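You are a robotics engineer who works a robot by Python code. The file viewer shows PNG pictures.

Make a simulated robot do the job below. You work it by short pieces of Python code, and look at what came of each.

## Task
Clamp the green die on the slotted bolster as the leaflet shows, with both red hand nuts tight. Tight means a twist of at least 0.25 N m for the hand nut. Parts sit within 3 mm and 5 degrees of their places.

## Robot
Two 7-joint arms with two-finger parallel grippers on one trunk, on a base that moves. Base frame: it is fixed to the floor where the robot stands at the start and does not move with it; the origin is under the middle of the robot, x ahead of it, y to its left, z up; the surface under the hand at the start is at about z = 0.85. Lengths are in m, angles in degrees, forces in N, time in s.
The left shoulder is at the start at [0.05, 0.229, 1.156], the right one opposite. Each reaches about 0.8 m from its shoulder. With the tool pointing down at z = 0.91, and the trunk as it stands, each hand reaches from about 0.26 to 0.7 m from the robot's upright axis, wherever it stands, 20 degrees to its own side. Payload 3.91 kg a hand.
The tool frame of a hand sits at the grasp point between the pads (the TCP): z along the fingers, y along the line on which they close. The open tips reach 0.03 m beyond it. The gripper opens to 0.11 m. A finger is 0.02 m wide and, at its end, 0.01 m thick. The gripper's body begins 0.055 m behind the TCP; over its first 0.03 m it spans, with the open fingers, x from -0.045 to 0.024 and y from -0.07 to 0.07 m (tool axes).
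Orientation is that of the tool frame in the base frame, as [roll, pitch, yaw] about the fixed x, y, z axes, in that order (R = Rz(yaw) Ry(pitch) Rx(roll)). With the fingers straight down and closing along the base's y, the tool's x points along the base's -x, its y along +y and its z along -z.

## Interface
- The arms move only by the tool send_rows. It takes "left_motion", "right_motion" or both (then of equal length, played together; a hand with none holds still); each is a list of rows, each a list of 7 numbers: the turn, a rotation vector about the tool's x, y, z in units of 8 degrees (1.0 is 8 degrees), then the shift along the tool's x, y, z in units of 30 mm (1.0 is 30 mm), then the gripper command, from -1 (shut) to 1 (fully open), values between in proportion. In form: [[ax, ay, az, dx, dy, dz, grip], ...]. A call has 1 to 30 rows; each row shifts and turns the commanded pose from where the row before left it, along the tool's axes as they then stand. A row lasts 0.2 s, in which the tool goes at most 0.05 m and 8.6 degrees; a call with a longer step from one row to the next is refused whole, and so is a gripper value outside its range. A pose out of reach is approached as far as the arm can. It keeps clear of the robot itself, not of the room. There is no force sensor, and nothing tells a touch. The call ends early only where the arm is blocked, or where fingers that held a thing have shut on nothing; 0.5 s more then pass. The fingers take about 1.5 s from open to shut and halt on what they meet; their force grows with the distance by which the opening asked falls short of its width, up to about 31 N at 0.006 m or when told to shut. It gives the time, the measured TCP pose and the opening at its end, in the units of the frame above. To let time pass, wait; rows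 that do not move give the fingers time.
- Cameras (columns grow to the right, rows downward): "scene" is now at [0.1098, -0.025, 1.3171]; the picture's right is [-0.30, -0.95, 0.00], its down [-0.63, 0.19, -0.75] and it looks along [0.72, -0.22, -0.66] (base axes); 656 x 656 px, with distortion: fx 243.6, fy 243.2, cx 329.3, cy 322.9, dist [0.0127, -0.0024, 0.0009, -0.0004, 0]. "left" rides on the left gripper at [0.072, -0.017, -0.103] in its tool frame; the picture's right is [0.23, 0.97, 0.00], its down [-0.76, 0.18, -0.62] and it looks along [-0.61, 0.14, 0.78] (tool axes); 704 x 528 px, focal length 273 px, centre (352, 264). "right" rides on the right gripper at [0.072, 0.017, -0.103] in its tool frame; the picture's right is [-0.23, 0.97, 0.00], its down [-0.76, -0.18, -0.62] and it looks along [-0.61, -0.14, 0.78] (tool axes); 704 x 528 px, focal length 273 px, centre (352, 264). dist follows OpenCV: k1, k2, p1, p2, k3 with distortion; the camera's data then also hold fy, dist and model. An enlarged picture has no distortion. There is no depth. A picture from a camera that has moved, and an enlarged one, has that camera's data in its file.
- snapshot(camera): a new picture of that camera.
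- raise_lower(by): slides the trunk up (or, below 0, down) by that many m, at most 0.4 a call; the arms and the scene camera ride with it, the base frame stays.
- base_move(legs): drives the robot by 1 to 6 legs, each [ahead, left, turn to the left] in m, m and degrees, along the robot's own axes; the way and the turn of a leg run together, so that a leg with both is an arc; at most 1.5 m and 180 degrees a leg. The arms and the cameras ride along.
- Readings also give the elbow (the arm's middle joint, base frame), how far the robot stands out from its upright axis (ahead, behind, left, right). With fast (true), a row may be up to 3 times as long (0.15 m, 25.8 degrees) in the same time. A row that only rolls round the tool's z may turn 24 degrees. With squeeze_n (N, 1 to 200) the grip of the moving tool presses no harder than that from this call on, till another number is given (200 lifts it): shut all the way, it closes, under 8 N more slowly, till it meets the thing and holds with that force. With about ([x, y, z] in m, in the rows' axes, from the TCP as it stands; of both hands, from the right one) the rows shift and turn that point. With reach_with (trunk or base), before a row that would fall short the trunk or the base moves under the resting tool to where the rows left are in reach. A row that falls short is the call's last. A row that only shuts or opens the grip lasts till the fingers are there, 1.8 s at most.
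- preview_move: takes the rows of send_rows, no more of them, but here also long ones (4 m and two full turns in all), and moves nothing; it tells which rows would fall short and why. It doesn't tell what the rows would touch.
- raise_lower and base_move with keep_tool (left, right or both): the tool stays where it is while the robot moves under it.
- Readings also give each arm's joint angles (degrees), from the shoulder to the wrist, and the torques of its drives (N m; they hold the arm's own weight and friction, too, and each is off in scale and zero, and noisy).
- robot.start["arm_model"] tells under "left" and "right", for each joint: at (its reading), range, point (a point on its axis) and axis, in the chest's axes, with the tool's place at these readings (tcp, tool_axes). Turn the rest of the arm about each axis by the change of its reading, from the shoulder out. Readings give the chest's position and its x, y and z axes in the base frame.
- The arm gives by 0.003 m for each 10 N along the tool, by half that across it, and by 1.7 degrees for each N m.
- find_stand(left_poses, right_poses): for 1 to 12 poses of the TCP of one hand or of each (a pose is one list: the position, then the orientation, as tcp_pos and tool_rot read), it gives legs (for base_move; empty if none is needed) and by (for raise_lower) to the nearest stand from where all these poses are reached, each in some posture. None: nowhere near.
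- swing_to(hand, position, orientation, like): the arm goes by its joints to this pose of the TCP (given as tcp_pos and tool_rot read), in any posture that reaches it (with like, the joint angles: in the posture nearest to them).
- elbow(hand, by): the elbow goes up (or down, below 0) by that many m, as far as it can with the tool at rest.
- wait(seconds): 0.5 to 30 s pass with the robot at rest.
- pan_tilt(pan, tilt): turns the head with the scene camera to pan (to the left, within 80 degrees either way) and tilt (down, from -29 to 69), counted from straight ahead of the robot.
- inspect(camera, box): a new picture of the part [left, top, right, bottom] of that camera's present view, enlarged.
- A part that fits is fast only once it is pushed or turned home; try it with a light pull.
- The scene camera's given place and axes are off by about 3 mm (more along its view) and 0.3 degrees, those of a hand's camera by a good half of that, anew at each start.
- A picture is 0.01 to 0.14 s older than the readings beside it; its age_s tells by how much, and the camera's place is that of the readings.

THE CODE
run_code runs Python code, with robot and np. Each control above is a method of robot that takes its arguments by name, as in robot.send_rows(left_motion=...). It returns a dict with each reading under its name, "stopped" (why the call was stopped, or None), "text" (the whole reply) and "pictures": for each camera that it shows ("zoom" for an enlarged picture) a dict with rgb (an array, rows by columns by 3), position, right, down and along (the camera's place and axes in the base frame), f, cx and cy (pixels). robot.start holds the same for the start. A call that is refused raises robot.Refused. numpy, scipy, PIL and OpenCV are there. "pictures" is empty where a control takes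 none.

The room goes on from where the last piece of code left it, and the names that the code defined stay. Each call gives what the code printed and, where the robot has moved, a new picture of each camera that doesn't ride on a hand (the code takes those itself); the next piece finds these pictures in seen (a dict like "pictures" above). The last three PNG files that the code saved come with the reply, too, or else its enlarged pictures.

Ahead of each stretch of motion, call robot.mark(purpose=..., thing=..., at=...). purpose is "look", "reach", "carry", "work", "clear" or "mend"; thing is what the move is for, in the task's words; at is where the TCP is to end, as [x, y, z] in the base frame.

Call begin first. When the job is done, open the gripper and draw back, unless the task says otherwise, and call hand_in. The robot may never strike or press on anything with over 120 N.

Request:
begin()

```text
The code runs in /workdir/runs/start0.
time: 0.0
left_tcp_pos: [0.4158, -0.0162, 1.1503]
left_tool_rot: [-180.0, 0.0, 179.9]
left_finger_gap: 0.1099
left_joint angles: [112.2, 10.3, -84.0, 84.6, -68.8, 101.4, -102.4]
left_joint torques: [10.56, 2.7, 6.14, -1.93, -0.19, -0.39, 0.04]
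left_elbow: [0.3349, 0.2648, 1.2732]
right_tcp_pos: [0.3322, -0.348, 1.1993]
right_tool_rot: [-180.0, 0.0, -179.9]
right_finger_gap: 0.1103
right_joint angles: [-2.6, 121.3, 28.7, 109.5, -51.5, 100.1, -148.1]
right_joint torques: [6.5, 7.48, 4.85, -3.5, 0.17, -0.03, -0.11]
right_elbow: [0.0759, -0.4906, 1.3235]
trunk travel left (down, up): [-0.376, 0.127]
robot x, y, heading: [0.0029, 0.0016, 0.1]
stands out: [0.461, 0.295, 0.323, 0.563]
chest position: [-0.0001, -0.0007, 1.1566]
chest axes: [[1.0, 0.0, 0.0], [0.0, 1.0, 0.0], [0.0, 0.0, 1.0]]
head pan, tilt: [-17.3, 41.0]
at 0 s; pictures: scene
```

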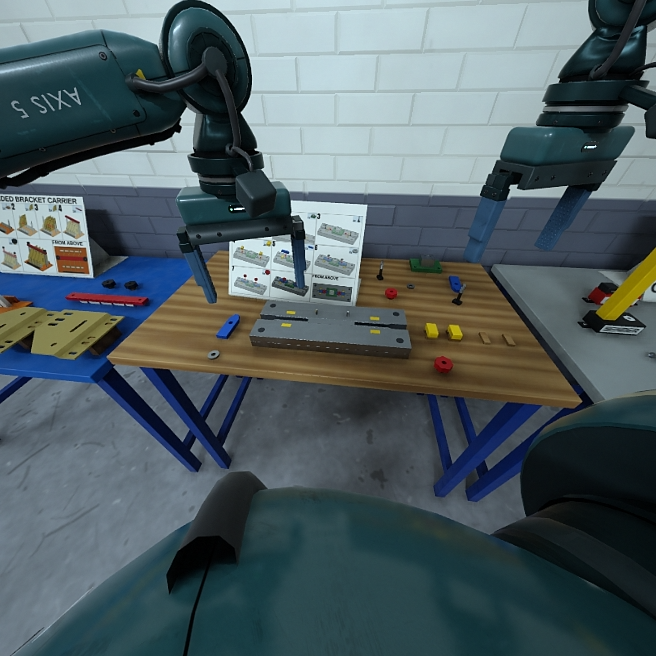

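```python
from PIL import Image
import json
def sv(p,name):
    Image.fromarray(np.asarray(p['rgb']).astype(np.uint8)).save(name)
r=robot.inspect(camera='scene',box=[220,185,380,315]); sv(r['pictures']['zoom'],'a.png'); print(r['text'])
print({k:v for k,v in r['pictures']['zoom'].items() if k!='rgb'}, r['pictures']['zoom']['rgb'].shape)
r=robot.snapshot(camera='left'); sv(r['pictures']['left'],'b.png'); L0=r['pictures']['left']
r=robot.snapshot(camera='right'); sv(r['pictures']['right'],'c.png'); R0=r['pictures']['right']
print(robot.start.keys()); print(robot.start['arm_model'])
```

```text
4.11 times; it has an f, cx and cy of its own
{'position': array([ 0.1098, -0.025 ,  1.3171]), 'right': array([-0.297 , -0.9549,  0.    ]), 'down': array([-0.6264,  0.1948, -0.7548]), 'along': array([ 0.7207, -0.2241, -0.656 ]), 'f': 1001.1, 'cx': 447.7, 'cy': 627.3, 'age_s': 0.027} (656, 656, 3)
dict_keys(['stopped', 'text', 'time', 'left_tcp_pos', 'left_tool_rot', 'left_finger_gap', 'left_joint angles', 'left_joint torques', 'left_elbow', 'right_tcp_pos', 'right_tool_rot', 'right_finger_gap', 'right_joint angles', 'right_joint torques', 'right_elbow', 'trunk travel left (down, up)', 'robot x, y, heading', 'stands out', 'chest position', 'chest axes', 'head pan, tilt', 'pictures', 'arm_model'])
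{'left': {'at': [112.15, 10.32, -84.02, 84.6, -68.83, 101.42, -102.42], 'range': [[-66.0, 170.0], [-23.0, 147.0], [-147.0, 147.0], [2.0, 144.0], [-164.0, 164.0], [-115.0, 115.0], [-172.0, 172.0]], 'point': [[0.05, 0.1646, 0.0], [0.05, 0.229, 0.0], [0.1347, 0.2457, 0.0345], [0.335, 0.265, 0.1183], [0.3731, 0.1785, 0.1444], [0.4162, -0.0168, 0.1847], [0.4162, -0.0168, 0.1297]], 'axis': [[0.0, -1.0, 0.0], [-0.3771, 0.0, 0.9262], [-0.9112, -0.1792, -0.371], [0.3923, -0.1025, -0.9141], [-0.211, 0.9572, -0.1979], [0.9766, 0.2152, -0.0001], [0.0001, 0.0, 1.0]], 'slides': [False, False, False, False, False, False, False], 'tcp': [0.4162, -0.0168, -0.0053], 'tool_axes': [[-1.0, 0.0, 0.0001], [0.0, 1.0, 0.0], [-0.0001, 0.0, -1.0]]}, 'right': {'at': [-2.57, 121.31, 28.71, 109.55, -51.46, 100.11, -148.1], 'range': [[-66.0, 170.0], [-23.0, 147.0], [-147.0, 147.0], [2.0, 144.0], [-164.0, 164.0], [-115.0, 115.0], [-172.0, 172.0]], 'point': [[0.05, -0.1646, 0.0], [0.05, -0.229, 0.0], [0.0522, -0.3085, 0.0483], [0.0751, -0.4889, 0.1683], [0.1617, -0.4533, 0.1975], [0.3321, -0.347, 0.2333], [0.3321, -0.347, 0.1783]], 'axis': [[0.0, -1.0, 0.0], [-0.999, 0.0, 0.0448], [0.0233, -0.8544, 0.5191], [-0.4462, 0.4558, 0.7701], [0.8353, 0.5211, 0.1756], [-0.5293, 0.8484, 0.0001], [0.0, 0.0001, -1.0]], 'slides': [False, False, False, False, False, False, False], 'tcp': [0.3321, -0.3469, 0.0433], 'tool_axes': [[-1.0, -0.0011, 0.0], [-0.0011, 1.0, 0.0001], [0.0, 0.0001, -1.0]]}}
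at 0 s; pictures: a.png, b.png, c.png
```

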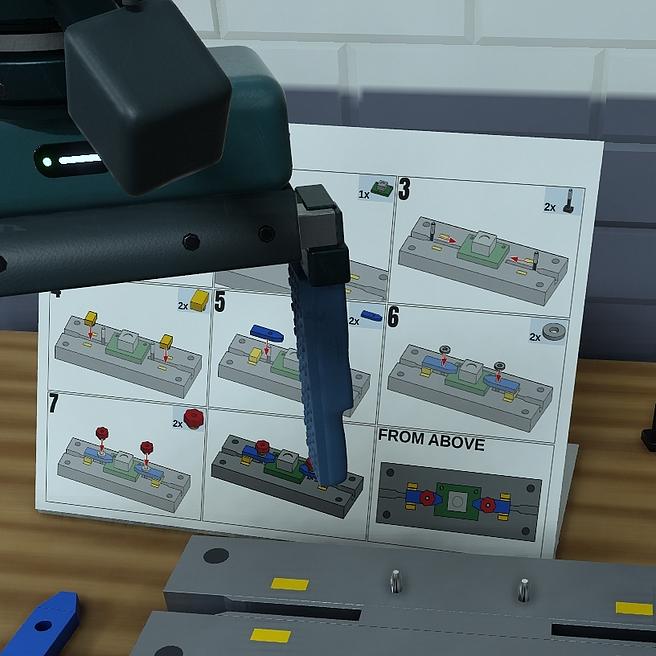

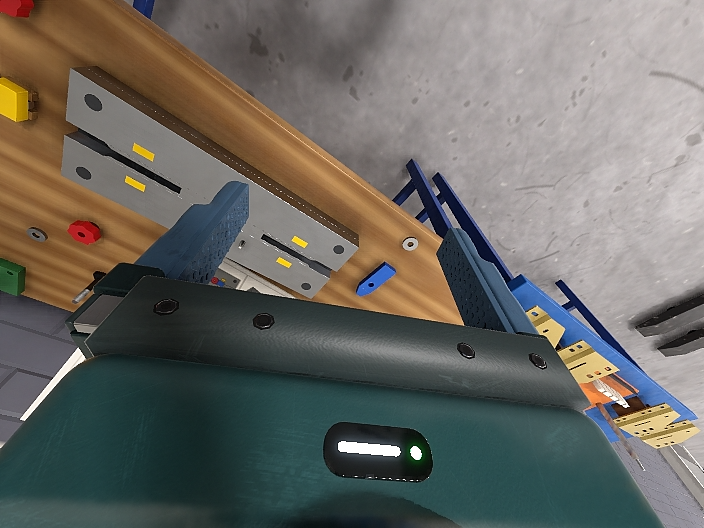

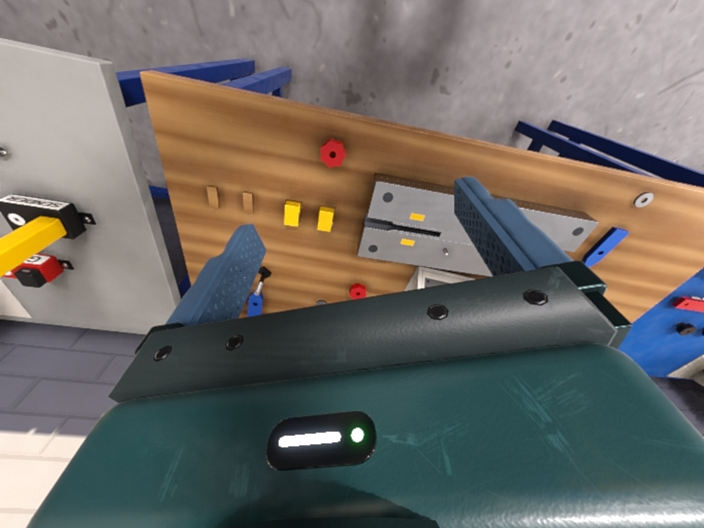

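```python
Z={}
def zoom(cam,box,name):
    r=robot.inspect(camera=cam,box=box); p=r['pictures']['zoom']; sv(p,name+'.png'); Z[name]=p; return p
zoom('scene',[360,235,480,355],'a')
zoom('scene',[410,280,530,400],'b')
zoom('scene',[190,270,310,390],'c')
```

```text
at 0 s; pictures: a.png, b.png, c.png
```

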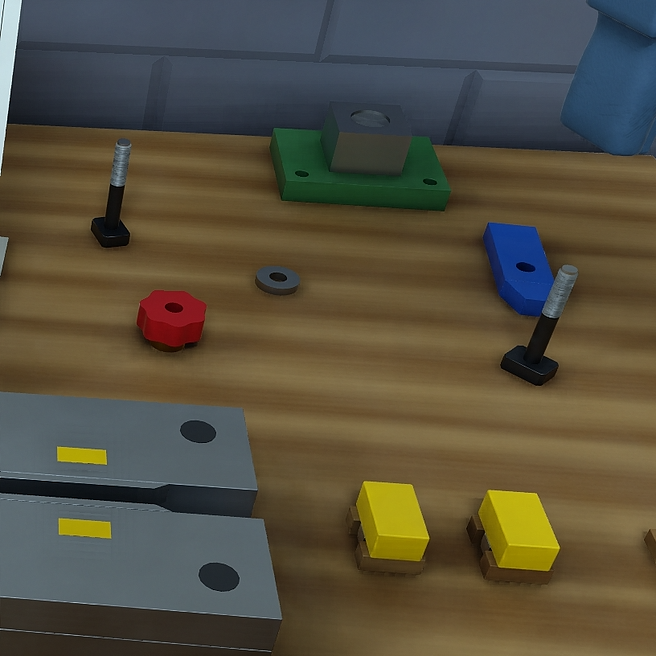

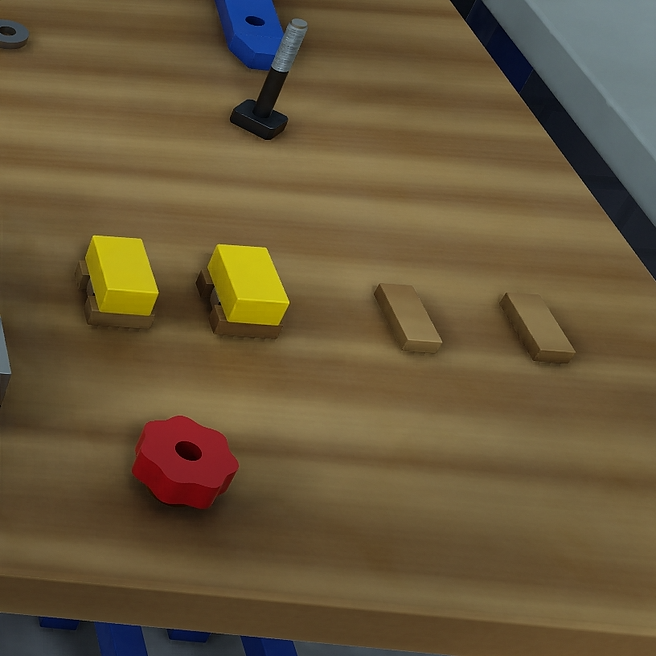

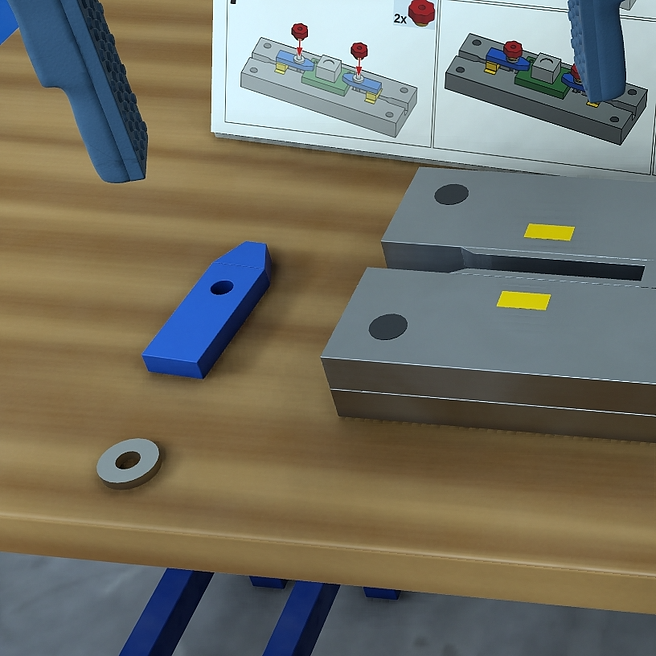

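```python
def up(p,name,box=None,s=2):
    im=Image.fromarray(np.asarray(p['rgb']).astype(np.uint8))
    if box: im=im.crop(box)
    im.resize((int(im.width*s),int(im.height*s)),Image.LANCZOS).save(name)
zoom('scene',[305,255,365,315],'a')
zoom('scene',[305,205,370,270],'b')
zoom('scene',[240,250,420,400],'c')
```

```text
at 0 s; pictures: a.png, b.png, c.png
```

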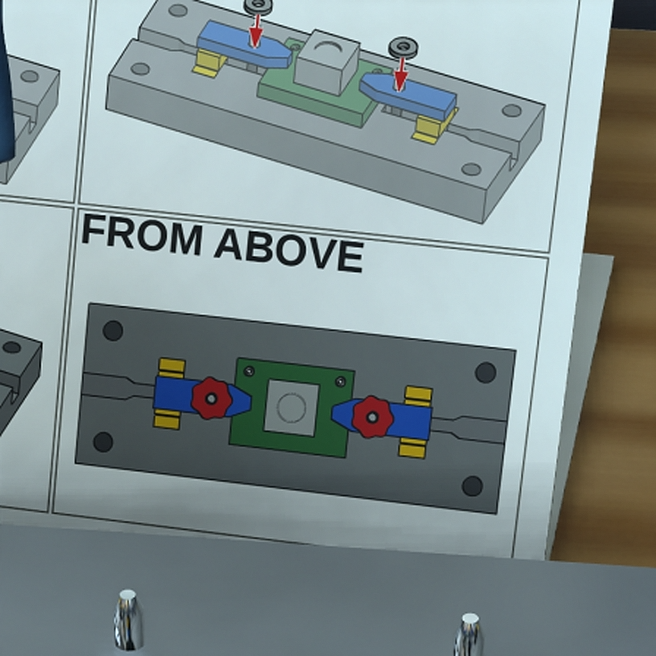

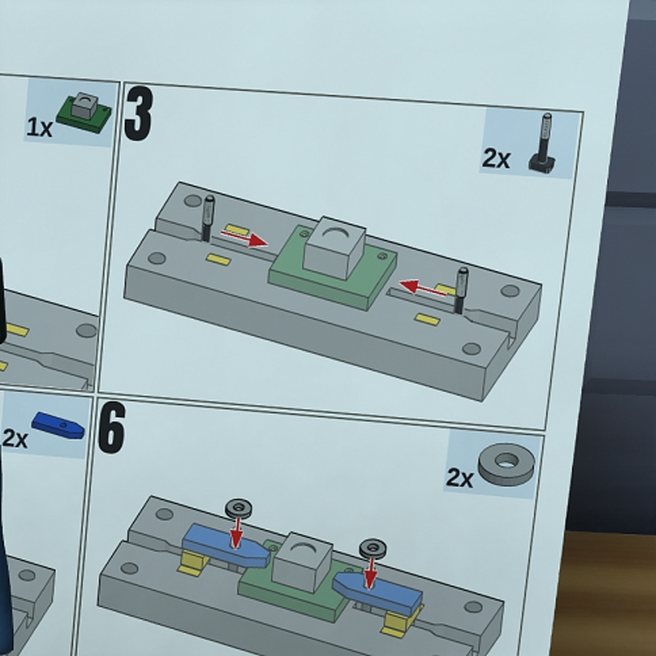

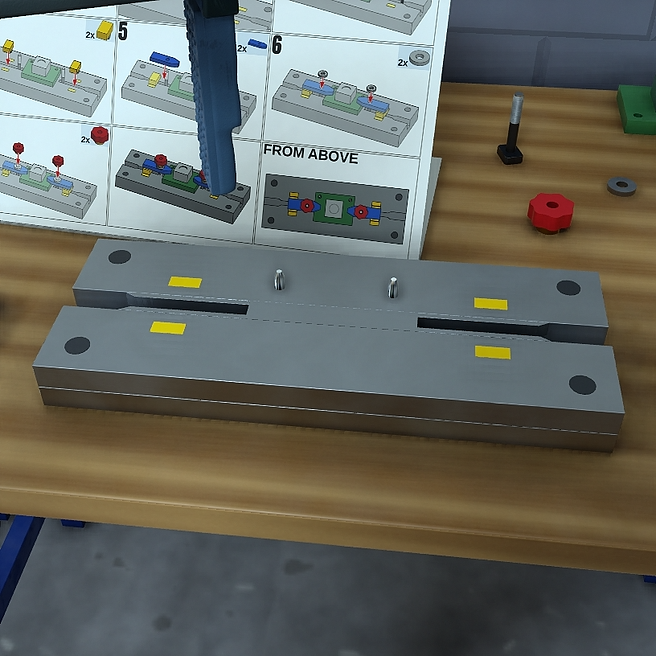

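```python
import cv2
from scipy.spatial.transform import Rotation as Rot
np.set_printoptions(precision=4,suppress=True,linewidth=160)
def ray(p,u,v):
    if 'dist' in p and p['dist'] is not None:
        K=np.array([[p['f'],0,p['cx']],[0,p.get('fy',p['f']),p['cy']],[0,0,1.]])
        x,y=cv2.undistortPoints(np.array([[[u,v]]],float),K,np.array(p['dist'],float))[0,0]
    else:
        x=(u-p['cx'])/p['f']; y=(v-p['cy'])/p['f']
    d=np.array(p['along'])+x*np.array(p['right'])+y*np.array(p['down'])
    return np.array(p['position'],float), d/np.linalg.norm(d)
def onz(p,u,v,z):
    o,d=ray(p,u,v); return o+d*(z-o[2])/d[2]
def proj(p,X):
    X=np.atleast_2d(X)-np.array(p['position']); z=X@np.array(p['along'])
    return np.squeeze(np.c_[p['cx']+p['f']*(X@np.array(p['right']))/z, p['cy']+p['f']*(X@np.array(p['down']))/z])
def tri(obs):
    A=np.zeros((3,3));b=np.zeros(3);R=[]
    for p,u,v in obs:
        o,d=ray(p,u,v);M=np.eye(3)-np.outer(d,d);A+=M;b+=M@o;R.append((M,o))
    X=np.linalg.solve(A,b); return X,[round(float(np.linalg.norm(M@(X-o))),4) for M,o in R]
S_bol=Z['c']
print({k:v for k,v in robot.start['pictures']['scene'].items() if k!='rgb'})
print({k:v for k,v in L0.items() if k!='rgb'})
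zoom('left',[40,40,240,240],'l1')
zoom('left',[230,160,430,360],'l2')
zoom('right',[270,120,470,320],'r1')
```

```text
{'position': array([ 0.1098, -0.025 ,  1.3171]), 'right': array([-0.297 , -0.9549,  0.    ]), 'down': array([-0.6264,  0.1948, -0.7548]), 'along': array([ 0.7207, -0.2241, -0.656 ]), 'f': 243.6, 'cx': 329.3, 'cy': 322.9, 'fy': 243.2, 'dist': array([ 0.0127, -0.0024,  0.0009, -0.0004,  0.    ]), 'model': 'radial', 'age_s': 0.027}
{'position': array([ 0.3442, -0.0324,  1.2528]), 'right': array([-0.2253,  0.9743,  0.0011]), 'down': array([0.7628, 0.1756, 0.6224]), 'along': array([ 0.6062,  0.141 , -0.7827]), 'f': 272.6, 'cx': 352.0, 'cy': 264.0, 'age_s': 0.018}
at 0 s; pictures: l1.png, l2.png, r1.png
```

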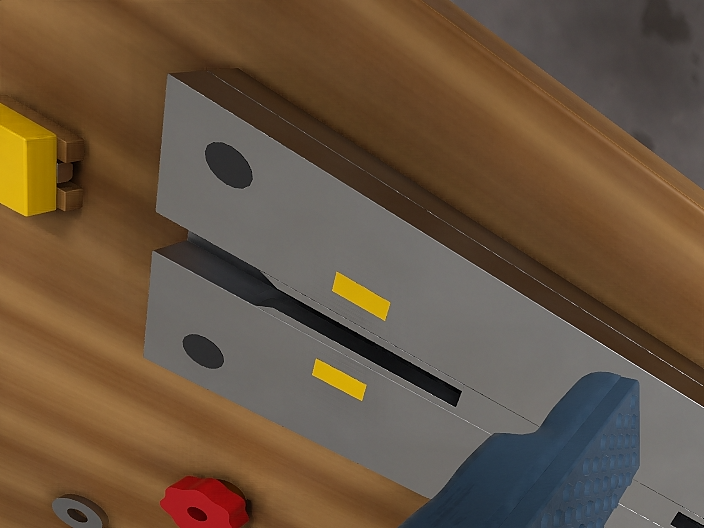

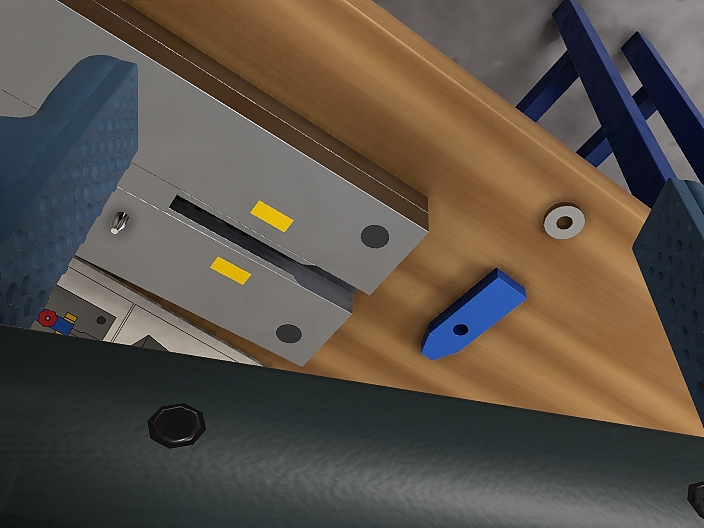

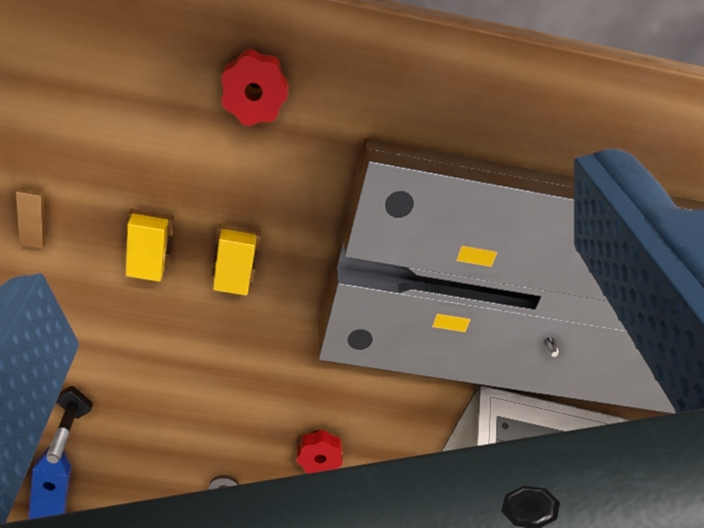

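```python
l1,l2,r1=Z['l1'],Z['l2'],Z['r1']
pts={
'near right corner':[(S_bol,623.5,412),(l1,168,74),(r1,370,162)],
'far right corner':[(S_bol,599,271.5),(l1,144,357),(r1,319.5,359)],
'near left corner':[(S_bol,33,366),(l2,428,229)],
'far left corner':[(S_bol,99,238.5),(l2,303,366)],
'dot NR':[(S_bol,582,385),(l1,228.5,165),(r1,399.5,204)],
'dot FR':[(S_bol,568,287.5),(l1,203,351),(r1,360,339.5)],
'dot NL':[(S_bol,77,345.5),(l2,374.5,236.5)],
'dot FL':[(S_bol,119.5,257),(l2,288.5,333.5)],
'y NR':[(S_bol,492.5,352.5),(l1,360.5,296),(r1,476.5,256)],
'y FR':[(S_bol,491,304),(l1,339,380),(r1,451,323)],
'y NL':[(S_bol,168,328),(l2,272,216.5)],
'y FL':[(S_bol,184.5,282),(l2,230.5,271)],
'pin R top':[(S_bol,393.5,278),(r1,554.5,353.5)],
'pin L top':[(S_bol,279,270),(l2,114.5,231)],
}
P={}
for k,o in pts.items():
    P[k],e=tri(o); print(k,P[k],e)
```

```text
near right corner [ 0.4305 -0.328   0.8896] [0.0031, 0.0023, 0.002]
far right corner [ 0.566  -0.3885  0.8897] [0.0041, 0.0032, 0.0019]
near left corner [0.581  0.0342 0.9006] [0.0006, 0.0006]
far left corner [ 0.7035 -0.0239  0.9094] [0.0005, 0.0005]
dot NR [ 0.4608 -0.3149  0.8895] [0.0029, 0.0021, 0.002]
dot FR [ 0.5557 -0.3567  0.8898] [0.0036, 0.0025, 0.002]
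dot NL [0.594  0.0042 0.8997] [0.0004, 0.0004]
dot FL [ 0.6786 -0.0367  0.9064] [0.0001, 0.0001]
y NR [ 0.5079 -0.2714  0.8894] [0.0029, 0.0019, 0.002]
y FR [ 0.5565 -0.293   0.8893] [0.0031, 0.0021, 0.002]
y NL [ 0.593  -0.0583  0.9002] [0.0004, 0.0004]
y FL [ 0.6367 -0.0786  0.9038] [0.0004, 0.0004]
pin R top [ 0.586  -0.2276  0.9076] [0.0031, 0.0031]
pin L top [ 0.6102 -0.1439  0.9188] [0.0016, 0.0016]
at 0 s; pictures: none, as the robot has not moved
```

```python
S0=robot.start['pictures']['scene']
for k,(u,v,z) in {'die':(425,264,0.865),'boltA':(380,277,0.855),'boltB':(457,302,0.855),'washR':(411,286,0.853),'nutFar':(391,291,0.87),'nutNear':(444,362,0.87),'clampR':(456,283,0.86),'clampL':(229,325,0.86),'washL':(213,354,0.853),'blk1':(432,329,0.875),'blk2':(455,330,0.875),'w1':(484,337,0.855),'w2':(508,338,0.855),
 'tab NL':(108,358,0.85),'tab NR':(582,402,0.85),'tab FR':(484,264,0.85),'leaf L':(229,295,0.85),'leaf R':(355,306,0.86),'legL foot':(197,470,0),'legR foot':(472,500,0),'legR foot2':(438,495,0),'legL2':(226,467,0)}.items():
    print(k,onz(S0,u,v,z))
for k,o in pts.items():
    print(k,[onz(p,u,v,0.889)[:2] for p,u,v in o])
```

```text
die [ 0.8316 -0.6417  0.865 ]
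boltA [ 0.809  -0.4385  0.855 ]
boltB [ 0.5939 -0.6036  0.855 ]
washR [ 0.7236 -0.5166  0.853 ]
nutFar [ 0.6939 -0.4194  0.87  ]
nutNear [ 0.3866 -0.3941  0.87  ]
clampR [ 0.6845 -0.6702  0.86  ]
clampL [0.6877 0.0921 0.86  ]
washL [0.5926 0.1323 0.853 ]
blk1 [ 0.4899 -0.432   0.875 ]
blk2 [ 0.4684 -0.4881  0.875 ]
w1 [ 0.4382 -0.5648  0.855 ]
w2 [ 0.4162 -0.6231  0.855 ]
tab NL [0.6598 0.3803 0.85  ]
tab NR [ 0.2217 -0.6188  0.85  ]
tab FR [ 0.7844 -0.8879  0.85  ]
leaf L [0.8599 0.0945 0.85  ]
leaf R [ 0.6649 -0.2813  0.86  ]
legL foot [0.7104 0.4581 0.    ]
legR foot [ 0.2165 -0.7254 -0.    ]
legR foot2 [ 0.2766 -0.5921 -0.    ]
legL2 [0.6818 0.3249 0.    ]
near right corner [array([ 0.4345, -0.331 ]), array([ 0.4301, -0.3255]), array([ 0.4287, -0.3288])]
far right corner [array([ 0.5722, -0.3935]), array([ 0.5647, -0.3847]), array([ 0.5643, -0.389 ])]
near left corner [array([0.5943, 0.0364]), array([0.5886, 0.0358])]
far left corner [array([ 0.7332, -0.0243]), array([ 0.7249, -0.0229])]
dot NR [array([ 0.4648, -0.3175]), array([ 0.4604, -0.3127]), array([ 0.4591, -0.3156])]
dot FR [array([ 0.5616, -0.3604]), array([ 0.5545, -0.3542]), array([ 0.554 , -0.3576])]
dot NL [array([0.6066, 0.0053]), array([0.6015, 0.0048])]
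dot FL [array([ 0.7028, -0.0371]), array([ 0.6954, -0.037 ])]
y NR [array([ 0.5122, -0.2736]), array([ 0.5072, -0.2695]), array([ 0.506 , -0.2724])]
y FR [array([ 0.5611, -0.2955]), array([ 0.5555, -0.2906]), array([ 0.5545, -0.2938])]
y NL [array([ 0.606 , -0.0596]), array([ 0.6009, -0.0587])]
y FL [array([ 0.6556, -0.0809]), array([ 0.649 , -0.0801])]
pin R top [array([ 0.6123, -0.2368]), array([ 0.5974, -0.2244])]
pin L top [array([ 0.6485, -0.1545]), array([ 0.6334, -0.152 ])]
at 0 s; pictures: none, as the robot has not moved
```

```python
AM=robot.start['arm_model']
def fk(hand,q,full=False):
    m=AM[hand]; T=np.eye(4); pts_=[]
    for i in range(7):
        ax=np.array(m['axis'][i]); ax/=np.linalg.norm(ax); p=np.array(m['point'][i])
        pts_.append(T[:3,:3]@p+T[:3,3])
        R=Rot.from_rotvec(ax*np.radians(q[i]-m['at'][i])).as_matrix()
        Ti=np.eye(4);Ti[:3,:3]=R;Ti[:3,3]=p-R@p; T=T@Ti
    pos=T[:3,:3]@np.array(m['tcp'])+T[:3,3]; R=T[:3,:3]@np.array(m['tool_axes']).T
    return (pos,R,np.array(pts_)) if full else (pos,R)
for h in ['left','right']:
    p=np.array(AM[h]['point']); print(h,np.linalg.norm(p[3]-p[1]),np.linalg.norm(p[5]-p[3]),np.linalg.norm(np.array(AM[h]['tcp'])-p[5]))
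    q=list(AM[h]['at'])
    for e in [2,10,20,30,40,144]:
        q[3]=e; _,_,pp=fk(h,q,True); print(e,np.linalg.norm(pp[5]-pp[1]))
def fs(**k):
    try:
        r=robot.find_stand(**k); print(r['text']); return r
    except robot.Refused as e: print('refused',e)
die=[0.825,-0.636,0.91,180,0,156]
fs(right_poses=[die])
fs(right_poses=[die,[0.578,-0.176,0.95,180,0,-24]])
fs(right_poses=[die,[0.578,-0.176,0.95,180,0,-24],[0.65,-0.01,0.95,180,0,156],[0.387,-0.394,0.89,180,0,156],[0.805,-0.436,0.92,180,0,156]],left_poses=[[0.593,0.132,0.885,180,0,156],[0.688,0.092,0.885,180,0,156]])
fs(right_poses=[[0.95,-0.55,0.91,180,0,156]])
fs(right_poses=[[1.05,-0.5,0.91,180,0,156]])
```

```text
left 0.31067006614735193 0.30068860969448113 0.19
2 0.6106552260865329
10 0.6112130355194304
20 0.6077249929188424
30 0.5996130613356094
40 0.586939029790792
144 0.2267250941181201
right 0.31064917511559564 0.3006819083350377 0.19000002631578766
2 0.6106255664120822
10 0.6111863917037722
20 0.607702296542984
30 0.5995944815604808
40 0.5869247042745653
144 0.2267547672722379
legs: [[0.225, -0.225, 0.0], [0.0, 0.0, 60.0]]
by: -0.2
legs: [[0.15, -0.225, 0.0], [0.0, 0.0, 30.0]]
by: 0.0
legs: None
by: None
legs: [[0.225, -0.225, 0.0], [0.0, 0.0, 60.0]]
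by: -0.2
legs: None
by: None
at 0 s; pictures: scene
```

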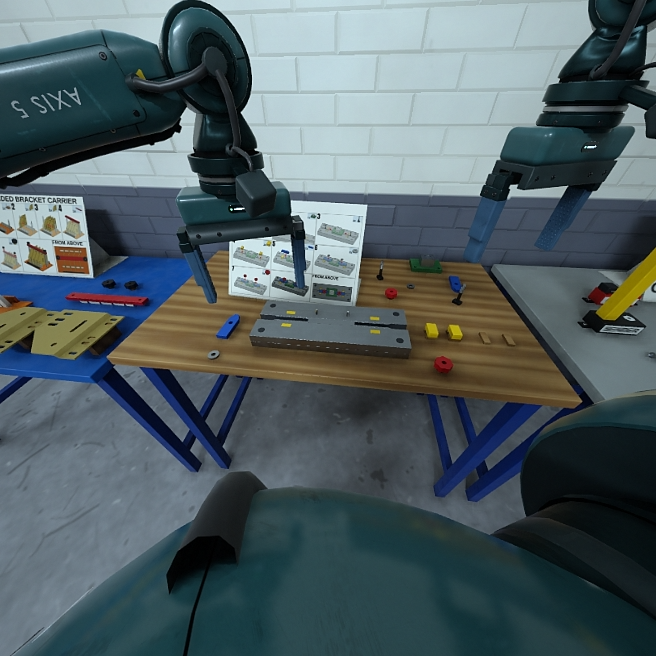

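```python
th=np.radians(-23.6); A_=np.array([np.cos(th),np.sin(th),0]); B_=np.array([-np.sin(th),np.cos(th),0])
def ab(a,b,z): return A_*a+B_*b+np.array([0,0,z])
def toab(X): X=np.array(X); return np.array([X@A_,X@B_,X[2]])
def ps(a,b,z,yaw=156): return [*map(float,ab(a,b,z)),180,0,yaw]
fs(right_poses=[ps(.91,-.078,.92),ps(.895,-.34,.89),ps(.6,.24,.94),ps(.6,-.1,.94),ps(.622,-.2,.89)],left_poses=[ps(.49,.358,.885),ps(.6,.14,.95)])
fs(right_poses=[ps(1.01,-.254,.91),ps(.91,-.078,.92),ps(.6,.24,.94),ps(.6,-.1,.94)])
fs(right_poses=[ps(.91,-.229,.92)],left_poses=[ps(.91,.229,.92)])
fs(right_poses=[ps(.96,-.229,.92)],left_poses=[ps(.96,.229,.92)])
fs(right_poses=[ps(1.02,-.229,.92)],left_poses=[ps(1.02,.229,.92)])
zoom('scene',[225,235,285,300],'a')
zoom('scene',[265,235,325,305],'b')
zoom('scene',[400,240,450,290],'c')
```

```text
legs: [[0.225, -0.15, 0.0]]
by: 0.1
legs: None
by: None
legs: None
by: None
legs: None
by: None
legs: None
by: None
at 0 s; pictures: scene, a.png, b.png, c.png
```

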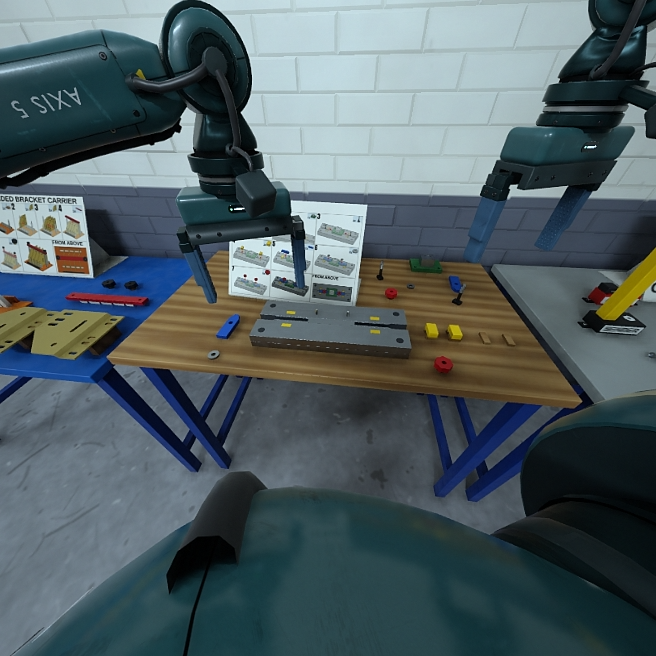

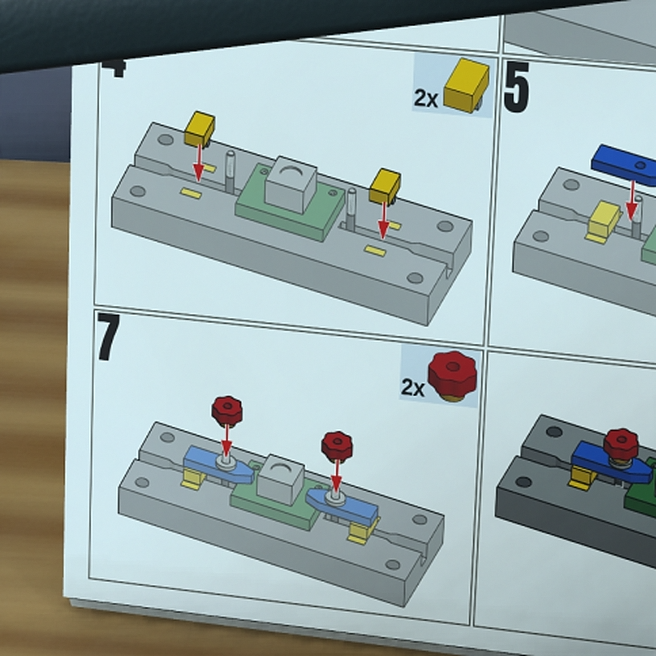

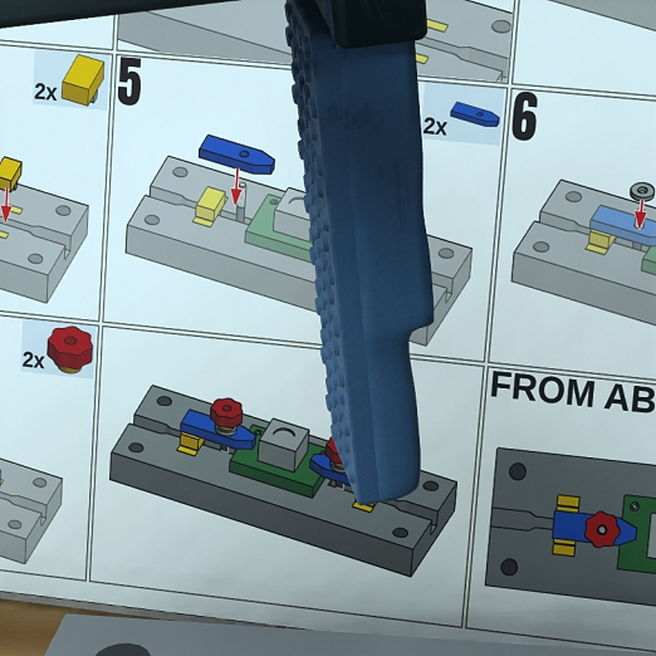

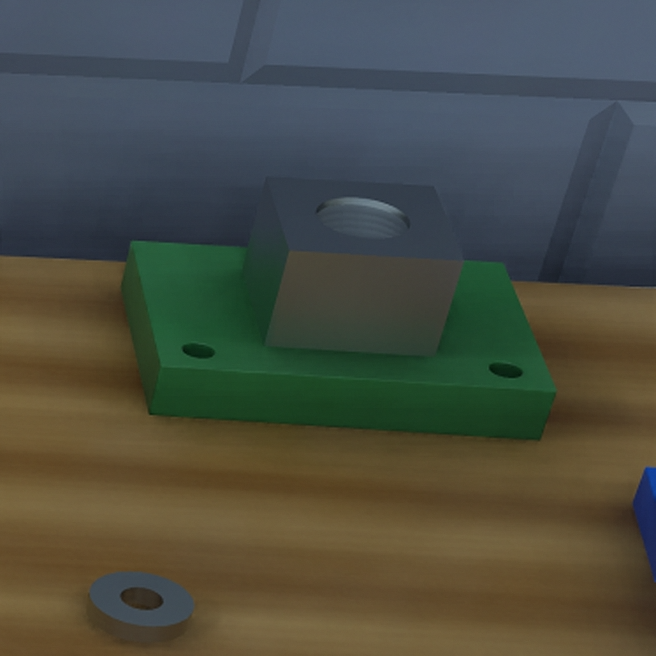

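```python
D0=Z['c']
fs(right_poses=[[-0.3,-0.229,0.92,180,0,180]],left_poses=[[-0.3,0.229,0.92,180,0,180]])
fs(right_poses=[[-1.25,0,0.92,180,0,180]])
fs(right_poses=[[0,1.25,0.92,180,0,180]])
fs(right_poses=[ps(.85,-.229,.92)],left_poses=[ps(.85,.229,.92)])
fs(right_poses=[ps(.88,-.229,.92)],left_poses=[ps(.88,.229,.92)])
for uv in [(151,412),(540,438)]: print(toab(onz(D0,*uv,0.855)))
for z in (0.871,0.875):
  for uv in [(160,367),(554,391),(503,263),(132,241),(198,351),(506,370)]: print(toab(onz(D0,*uv,z)))
for z in (0.905,0.91):
  for uv in [(289,250),(461,260),(434,187),(267,177)]: print(toab(onz(D0,*uv,z)))
pl=zoom('scene',[308,270,356,318],'plan'); up(pl,'a.png',(0,150,656,480),2)
```

```text
legs: []
by: 0.0
legs: [[-0.825, 0.15, 0.0]]
by: 0.0
legs: [[-0.225, 1.05, 0.0]]
by: 0.1
legs: [[0.3, -0.075, 0.0], [0.0, 0.0, -15.0]]
by: 0.0
legs: [[0.3, -0.075, 0.0], [0.0, 0.0, -15.0]]
by: 0.0
[ 0.9719 -0.1989  0.855 ]
[ 0.9689 -0.308   0.855 ]
[ 0.969  -0.1975  0.871 ]
[ 0.967  -0.3068  0.871 ]
[ 1.0467 -0.3101  0.871 ]
[ 1.0493 -0.2005  0.871 ]
[ 0.98   -0.2099  0.871 ]
[ 0.9782 -0.296   0.871 ]
[ 0.9613 -0.1956  0.875 ]
[ 0.9593 -0.3038  0.875 ]
[ 1.0383 -0.3071  0.875 ]
[ 1.0409 -0.1985  0.875 ]
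[ 0.9722 -0.2078  0.875 ]
[ 0.9704 -0.2931  0.875 ]
[ 0.9769 -0.2268  0.905 ]
[ 0.976  -0.2736  0.905 ]
[ 1.0226 -0.2757  0.905 ]
[ 1.024  -0.2285  0.905 ]
[ 0.9664 -0.2238  0.91  ]
[ 0.9655 -0.27    0.91  ]
[ 1.0116 -0.2721  0.91  ]
[ 1.013  -0.2255  0.91  ]
at 0 s; pictures: scene, plan.png, a.png
```

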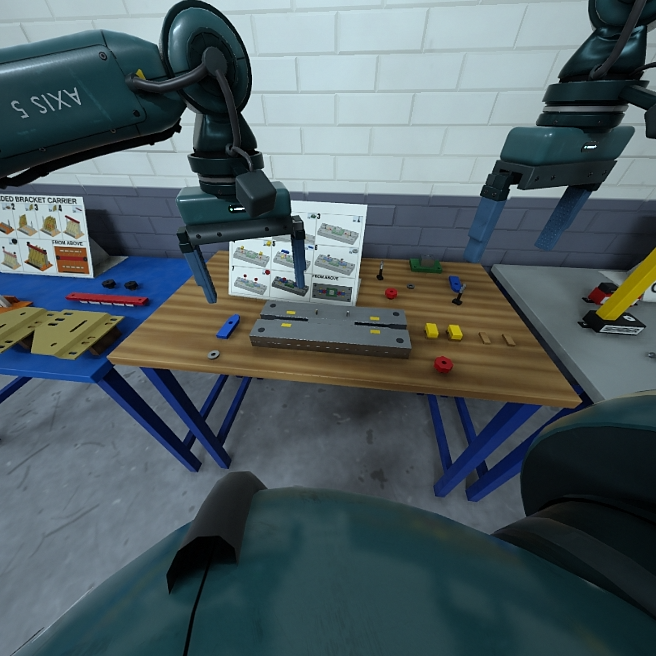

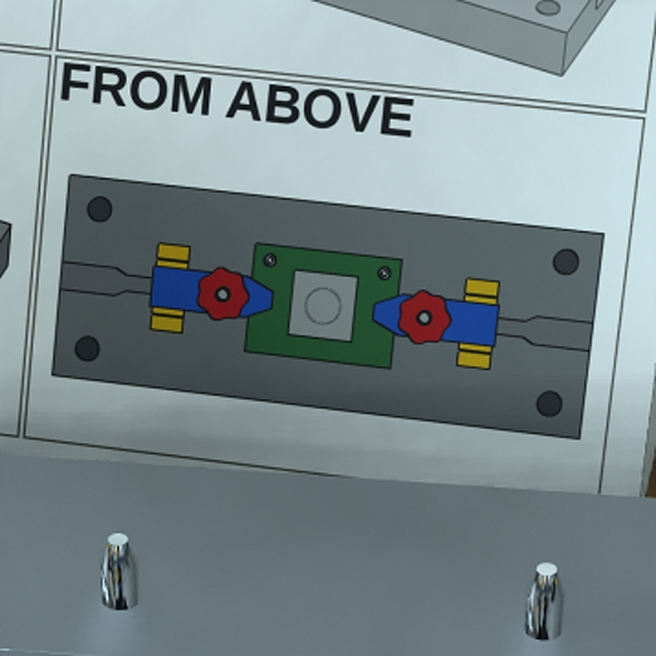

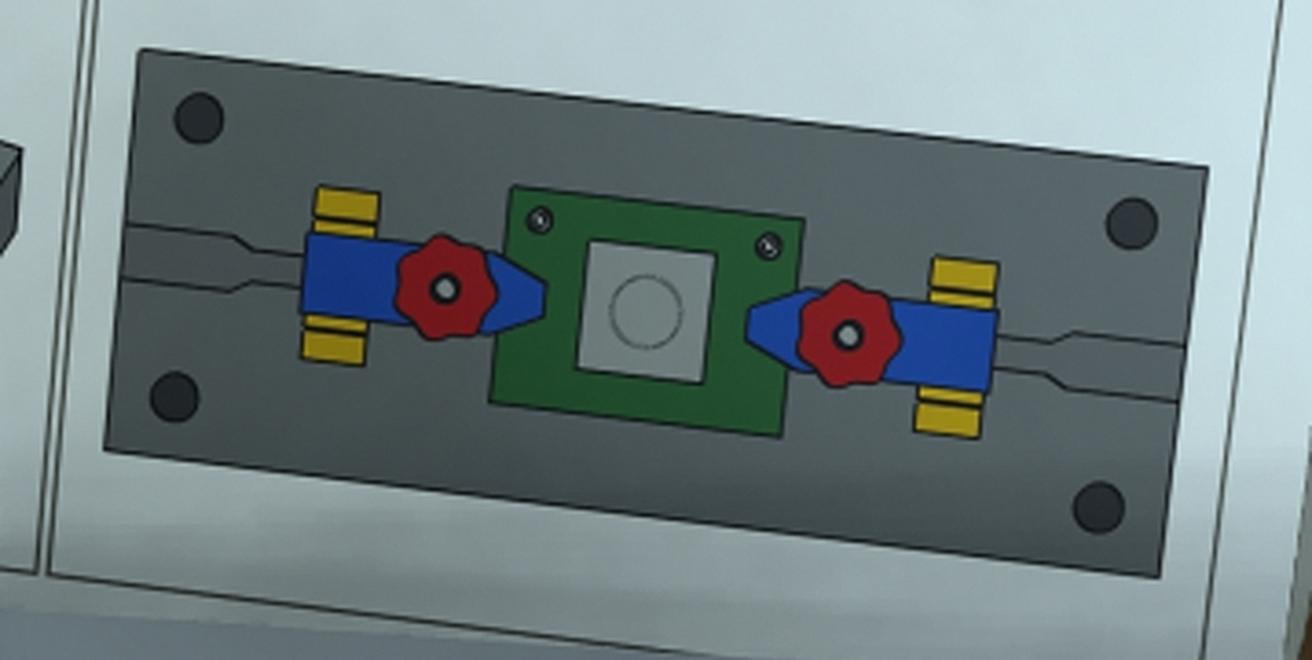

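```python
src=np.array([[140,48],[1209,168],[1160,578],[104,449]],float)
dst=np.array([[-200,75],[200,75],[200,-75],[-200,-75]],float)
H=cv2.getPerspectiveTransform(src.astype('f4'),dst.astype('f4'))
for k,uv in {'boltL':(445,289),'boltR':(849,335),'dotFL':(199,117),'dotFR':(1132,223),'dotNR':(1099,507),'dotNL':(174,396),'pinL':(540,219),'pinR':(768,245),'dieFL':(513,185),'dieNR':(781,437),'noseL':(545,301),'noseR':(748,324),'heelL':(304,273),'heelR':(995,351),'heelLc':(307,233),'markFL1':(318,185),'markFL2':(378,224),'blkFL':(315,220),'markNR':(979,438),'markNR2':(917,401),'cube':(590,240),'cube2':(704,383),'mouth':(126,224),'m2':(234,236),'m3':(252,249)}.items():
    print(k,cv2.perspectiveTransform(np.array([[uv]],float),H)[0,0].round(1))
from scipy.optimize import least_squares
def Rtool(yaw,tilt=None):
    return Rot.from_euler('xyz',[180,0,yaw],degrees=True).as_matrix()
def ik(hand,pos,R,stand,q0,w=0.002):
    x,y,h,z=stand; Rc=Rot.from_euler('z',h,degrees=True).as_matrix()
    p=Rc.T@(np.array(pos)-[x,y,z]); Rr=Rc.T@R; rg=np.array(AM[hand]['range'])
    q0=np.clip(q0,rg[:,0]+2.1,rg[:,1]-2.1)
    def f(q):
        pp,RR=fk(hand,q); return np.r_[(pp-p)*10,Rot.from_matrix(RR@Rr.T).as_rotvec(),w*np.radians(q-q0)]
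    s=least_squares(f,q0,bounds=(rg[:,0]+2,rg[:,1]-2),max_nfev=60); e=f(s.x)
    return s.x,np.linalg.norm(e[:3])/10,np.degrees(np.linalg.norm(e[3:6]))
for (a,b,h) in [(0.27,-0.05,0),(0.27,-0.1,10),(0.26,-0.1,15),(0.28,-0.15,10),(0.28,-0.2,10)]:
    c=ab(a,b,0); Rc=Rot.from_euler('z',h,degrees=True).as_matrix()
    sr=toab(c+Rc@[0.05,-0.229,0]); sl=toab(c+Rc@[0.05,0.229,0])
    print((a,b,h),c[:2],sr[:2],sl[:2])
    for k,p in {'die':(1.008,-.254),'boltA':(.916,-.078),'boltB':(.786,-.316),'clampR':(.895,-.34),'blk1':(.622,-.2),'blk2':(.624,-.26),'nutN':(.512,-.206),'entR':(.595,-.11),'boltR':(.595,-.005),'boltL':(.595,.145),'entL':(.595,.25),'clampL':(.593,.36),'washL':(.49,.358)}.items():
        print('  %s R%.2f L%.2f'%(k,np.linalg.norm(sr[:2]-p),np.linalg.norm(sl[:2]-p)),end='')
    print()
```

```text
boltL [-76.1  -0.6]
boltR [76.  -0.1]
dotFL [-175.2   52.2]
dotFR [174.6  52.2]
dotNR [174.7 -51.8]
dotNL [-175.  -52.]
pinL [-43.2  29.1]
pinR [42.5 29.2]
dieFL [-54.5  40.4]
dieNR [ 55.  -40.2]
noseL [-38.2  -0.7]
noseR [38.2 -0.4]
heelL [-129.9   -0.8]
heelR [130.2   0.3]
heelLc [-130.2   14.1]
markFL1 [-127.8   32.2]
markFL2 [-103.7   20.4]
blkFL [-127.6   19.2]
markNR [127.9 -31.9]
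markNR2 [103.7 -21.2]
cube [-23.7  23.6]
cube2 [ 24.3 -23.8]
mouth [-199.3    9.7]
m2 [-157.8    9.9]
m3 [-150.5    5.9]
(0.27, -0.05, 0) [ 0.2274 -0.1539] [ 0.4075 -0.2398] [0.2241 0.1799]
  die R0.60 L0.90  boltA R0.53 L0.74  boltB R0.39 L0.75  clampR R0.50 L0.85  blk1 R0.22 L0.55  blk2 R0.22 L0.59  nutN R0.11 L0.48  entR R0.23 L0.47  boltR R0.30 L0.41  boltL R0.43 L0.37  entL R0.52 L0.38  clampL R0.63 L0.41  washL R0.60 L0.32
(0.27, -0.1, 10) [ 0.2074 -0.1997] [ 0.4384 -0.2631] [0.1849 0.1184]
  die R0.57 L0.90  boltA R0.51 L0.76  boltB R0.35 L0.74  clampR R0.46 L0.85  blk1 R0.19 L0.54  blk2 R0.19 L0.58  nutN R0.09 L0.46  entR R0.22 L0.47  boltR R0.30 L0.43  boltL R0.44 L0.41  entL R0.54 L0.43  clampL R0.64 L0.47  washL R0.62 L0.39
(0.26, -0.1, 15) [ 0.1982 -0.1957] [ 0.4419 -0.2478] [0.1562 0.1102]
  die R0.57 L0.93  boltA R0.50 L0.78  boltB R0.35 L0.76  clampR R0.46 L0.87  blk1 R0.19 L0.56  blk2 R0.18 L0.60  nutN R0.08 L0.48  entR R0.21 L0.49  boltR R0.29 L0.45  boltL R0.42 L0.44  entL R0.52 L0.46  clampL R0.63 L0.50  washL R0.61 L0.42
(0.28, -0.15, 10) [ 0.1965 -0.2496] [ 0.4484 -0.3131] [0.1949 0.0684]
  die R0.56 L0.87  boltA R0.52 L0.74  boltB R0.34 L0.71  clampR R0.45 L0.81  blk1 R0.21 L0.50  blk2 R0.18 L0.54  nutN R0.12 L0.42  entR R0.25 L0.44  boltR R0.34 L0.41  boltL R0.48 L0.41  entL R0.58 L0.44  clampL R0.69 L0.49  washL R0.67 L0.41
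(0.28, -0.2, 10) [ 0.1765 -0.2954] [ 0.4484 -0.3631] [0.1949 0.0184]
  die R0.57 L0.86  boltA R0.55 L0.73  boltB R0.34 L0.68  clampR R0.45 L0.79  blk1 R0.24 L0.48  blk2 R0.20 L0.51  nutN R0.17 L0.39  entR R0.29 L0.42  boltR R0.39 L0.40  boltL R0.53 L0.42  entL R0.63 L0.46  clampL R0.74 L0.52  washL R0.72 L0.45
at 0 s; pictures: none, as the robot has not moved
```

```python
from scipy import ndimage as ndi
BOL=np.array([0.575,-0.1745,0.893,np.radians(-23.6)])  # centre x,y,top z, angle of the 'a' axis
def bw(a,b,dz=0,B=None):
    B=BOL if B is None else B; c,s=np.cos(B[3]),np.sin(B[3])
    return np.array([B[0]+c*a-s*b,B[1]+s*a+c*b,B[2]+dz])
def wb(X,B=None):
    B=BOL if B is None else B; c,s=np.cos(B[3]),np.sin(B[3]); d=np.array(X)-B[:3]
    return np.array([c*d[0]+s*d[1],-s*d[0]+c*d[1],d[2]])
FEAT={}
for sa in (-1,1):
    for sb in (-1,1):
        FEAT[('dot',sa,sb)]=(sa*.052,sb*.175); FEAT[('mark',sa,sb)]=(sa*.0265,sb*.116)
CAL={'scene':np.zeros(6),'left':np.zeros(6),'right':np.zeros(6)}
def camR(p):
    R=np.c_[p['right'],p['down'],p['along']]; u,_,v=np.linalg.svd(R); return u@v
def corr(p,cam,extra=None):
    if 'raw' in p: p=p['raw']
    c=CAL[cam]; R=camR(p); q=dict(p); q['position']=np.array(p['position'])+R@c[:3]
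    R2=R@Rot.from_rotvec(c[3:]).as_matrix(); q['right'],q['down'],q['along']=R2.T; q['raw']=p; q['cam']=cam; return q
def projd(p,X):
    X=np.atleast_2d(X)-np.array(p['position']); z=X@np.array(p['along']); x=X@np.array(p['right'])/z; y=X@np.array(p['down'])/z
    if 'dist' in p:
        k1,k2,p1,p2,k3=p['dist']; r2=x*x+y*y; d=1+k1*r2+k2*r2*r2
        x,y=x*d+2*p1*x*y+p2*(r2+2*x*x), y*d+p1*(r2+2*y*y)+2*p2*x*y
    return np.c_[p['cx']+p['f']*x,p['cy']+p.get('fy',p['f'])*y],z
def snap(cam): return corr(robot.snapshot(camera=cam)['pictures'][cam],cam)
def zat(cam,X,rad,full=None,name=None):
    full=full or snap(cam); X=np.array(X)
    uv,z=projd(full,[X+np.array(d)*rad for d in [(1,0,0),(-1,0,0),(0,1,0),(0,-1,0),(0,0,1),(0,0,-1),(0,0,0)]])
    h,w=full['rgb'].shape[:2]
    if z.min()<0.01 or not(2<uv[-1,0]<w-2 and 2<uv[-1,1]<h-2): return None
    lo=uv.min(0);hi=uv.max(0); c=(lo+hi)/2; hs=np.maximum((hi-lo)/2,[w/12,h/12])
    box=[int(max(0,c[0]-hs[0])),int(max(0,c[1]-hs[1])),int(min(w,c[0]+hs[0])),int(min(h,c[1]+hs[1]))]
    p=corr(robot.inspect(camera=cam,box=box)['pictures']['zoom'],cam)
    if name: sv(p,name+'.png'); Z[name]=p
    return p
def rect(p,C,half,res=0.0001,ang=None):
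    """top-down patch at height C[2]; picture up = +a, right = -b"""
    ang=BOL[3] if ang is None else ang; ea=np.array([np.cos(ang),np.sin(ang),0]); eb=np.array([-np.sin(ang),np.cos(ang),0])
    hx,hy=(half,half) if np.isscalar(half) else half
    nx,ny=int(round(hx/res)),int(round(hy/res)); J,I=np.meshgrid(np.arange(-nx,nx+1),np.arange(-ny,ny+1))
    X=np.array(C)-J[...,None]*res*eb-I[...,None]*res*ea
    uv,_=projd(p,X.reshape(-1,3)); uv=uv.reshape(*J.shape,2).astype('f4')
    im=cv2.remap(np.ascontiguousarray(p['rgb']).astype(np.uint8),uv[...,0],uv[...,1],cv2.INTER_CUBIC,borderValue=(255,0,255))
    return im,(lambda j,i: np.array(C)-(j-nx)*res*eb-(i-ny)*res*ea)
def findfeat(p,k):
    C=bw(*FEAT[k]); im,f=rect(p,C,0.024,0.0001); g=cv2.GaussianBlur(im,(0,0),1.5).astype(float)
    if k[0]=='mark':
        s=(g[...,0]+g[...,1])/2-g[...,2]; hi=np.percentile(s,96); lo=np.percentile(s,40)
        if hi-lo<60: return None
        m=s>(hi+lo)/2
    else:
        s=g[...,2]; lo=np.percentile(s[160:320,160:320],25); hi=np.percentile(s,65)
        if hi-lo<20: return None
        m=s<(hi+lo)/2
    lab,n=ndi.label(m); best=None
    for i in range(1,n+1):
        mm=lab==i; A=mm.sum()*0.01
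        if A<150: continue
        mm=ndi.binary_fill_holes(mm); I,J=np.nonzero(mm)
        if I.min()==0 or J.min()==0 or I.max()==480 or J.max()==480: continue
        best=(f(J.mean(),I.mean()),A,J.std()*.1,I.std()*.1)
    return best
VIEWS=[]; STAND=0
def observe(cam,verbose=True,skip=()):
    full=snap(cam); obs={}
    for k in FEAT:
        if k in skip: continue
        p=zat(cam,bw(*FEAT[k]),0.026,full)
        if p is None: continue
        r=findfeat(p,k)
        if r is None: continue
        X,A,sj,si=r
        ok=(abs(sj-6.93)<0.22 and abs(si-MS)<0.16) if k[0]=='mark' else (abs(sj-4.5)<0.17 and abs(si-4.5)<0.17)
        if verbose: print(cam,k,(wb(X)[:2]*1000).round(2),round(A,1),round(sj,2),round(si,2),ok)
        if ok:
            uv=proj(p,X); obs[k]=((uv[0]-p['cx'])/p['f'],(uv[1]-p['cy'])/p['f'])
    v=dict(cam=cam,pos=np.array(full['raw']['position']),R=camR(full['raw']),obs=obs,stand=STAND,full=full)
    return v
MS=3.0
for c in ['scene','left','right']: v=observe(c)
```

```text
scene ('dot', -1, -1) [ -47.47 -174.24] 259.9 4.49 4.61 True
scene ('mark', -1, -1) [ -21.75 -115.3 ] 269.6 6.93 3.23 False
scene ('dot', -1, 1) [-46.83 175.39] 259.0 4.5 4.59 True
scene ('mark', -1, 1) [-21.44 116.46] 267.8 6.9 3.22 False
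scene ('dot', 1, -1) [  57.07 -174.75] 262.5 4.5 4.65 True
scene ('mark', 1, -1) [  31.49 -115.5 ] 269.7 6.92 3.23 False
scene ('dot', 1, 1) [ 57.46 175.15] 261.8 4.5 4.63 True
scene ('mark', 1, 1) [ 31.77 116.36] 267.4 6.89 3.22 False
left ('dot', -1, -1) [ -51.95 -170.03] 246.7 4.44 4.43 True
left ('mark', -1, -1) [ -26.66 -112.19] 258.5 6.83 3.15 True
left ('dot', -1, 1) [-49.99 173.7 ] 245.8 4.42 4.43 True
left ('mark', -1, 1) [-25.37 115.58] 258.2 6.81 3.15 True
left ('dot', 1, -1) [  49.84 -170.37] 247.8 4.43 4.45 True
left ('mark', 1, -1) [  25.2  -112.39] 258.6 6.84 3.15 True
left ('dot', 1, 1) [ 51.83 172.97] 246.4 4.41 4.45 True
left ('mark', 1, 1) [ 26.51 115.26] 257.2 6.8 3.15 True
right ('dot', -1, -1) [ -51.14 -176.74] 243.6 4.39 4.41 True
right ('mark', -1, -1) [ -25.85 -118.63] 256.3 6.82 3.13 True
right ('dot', -1, 1) [-50.15 168.24] 248.2 4.48 4.41 True
right ('dot', 1, -1) [  51.36 -177.19] 244.3 4.39 4.43 True
right ('mark', 1, -1) [  26.38 -118.87] 256.9 6.82 3.13 True
at 0 s; pictures: 060_zoom.png, 061_zoom.png, 062_zoom.png
```

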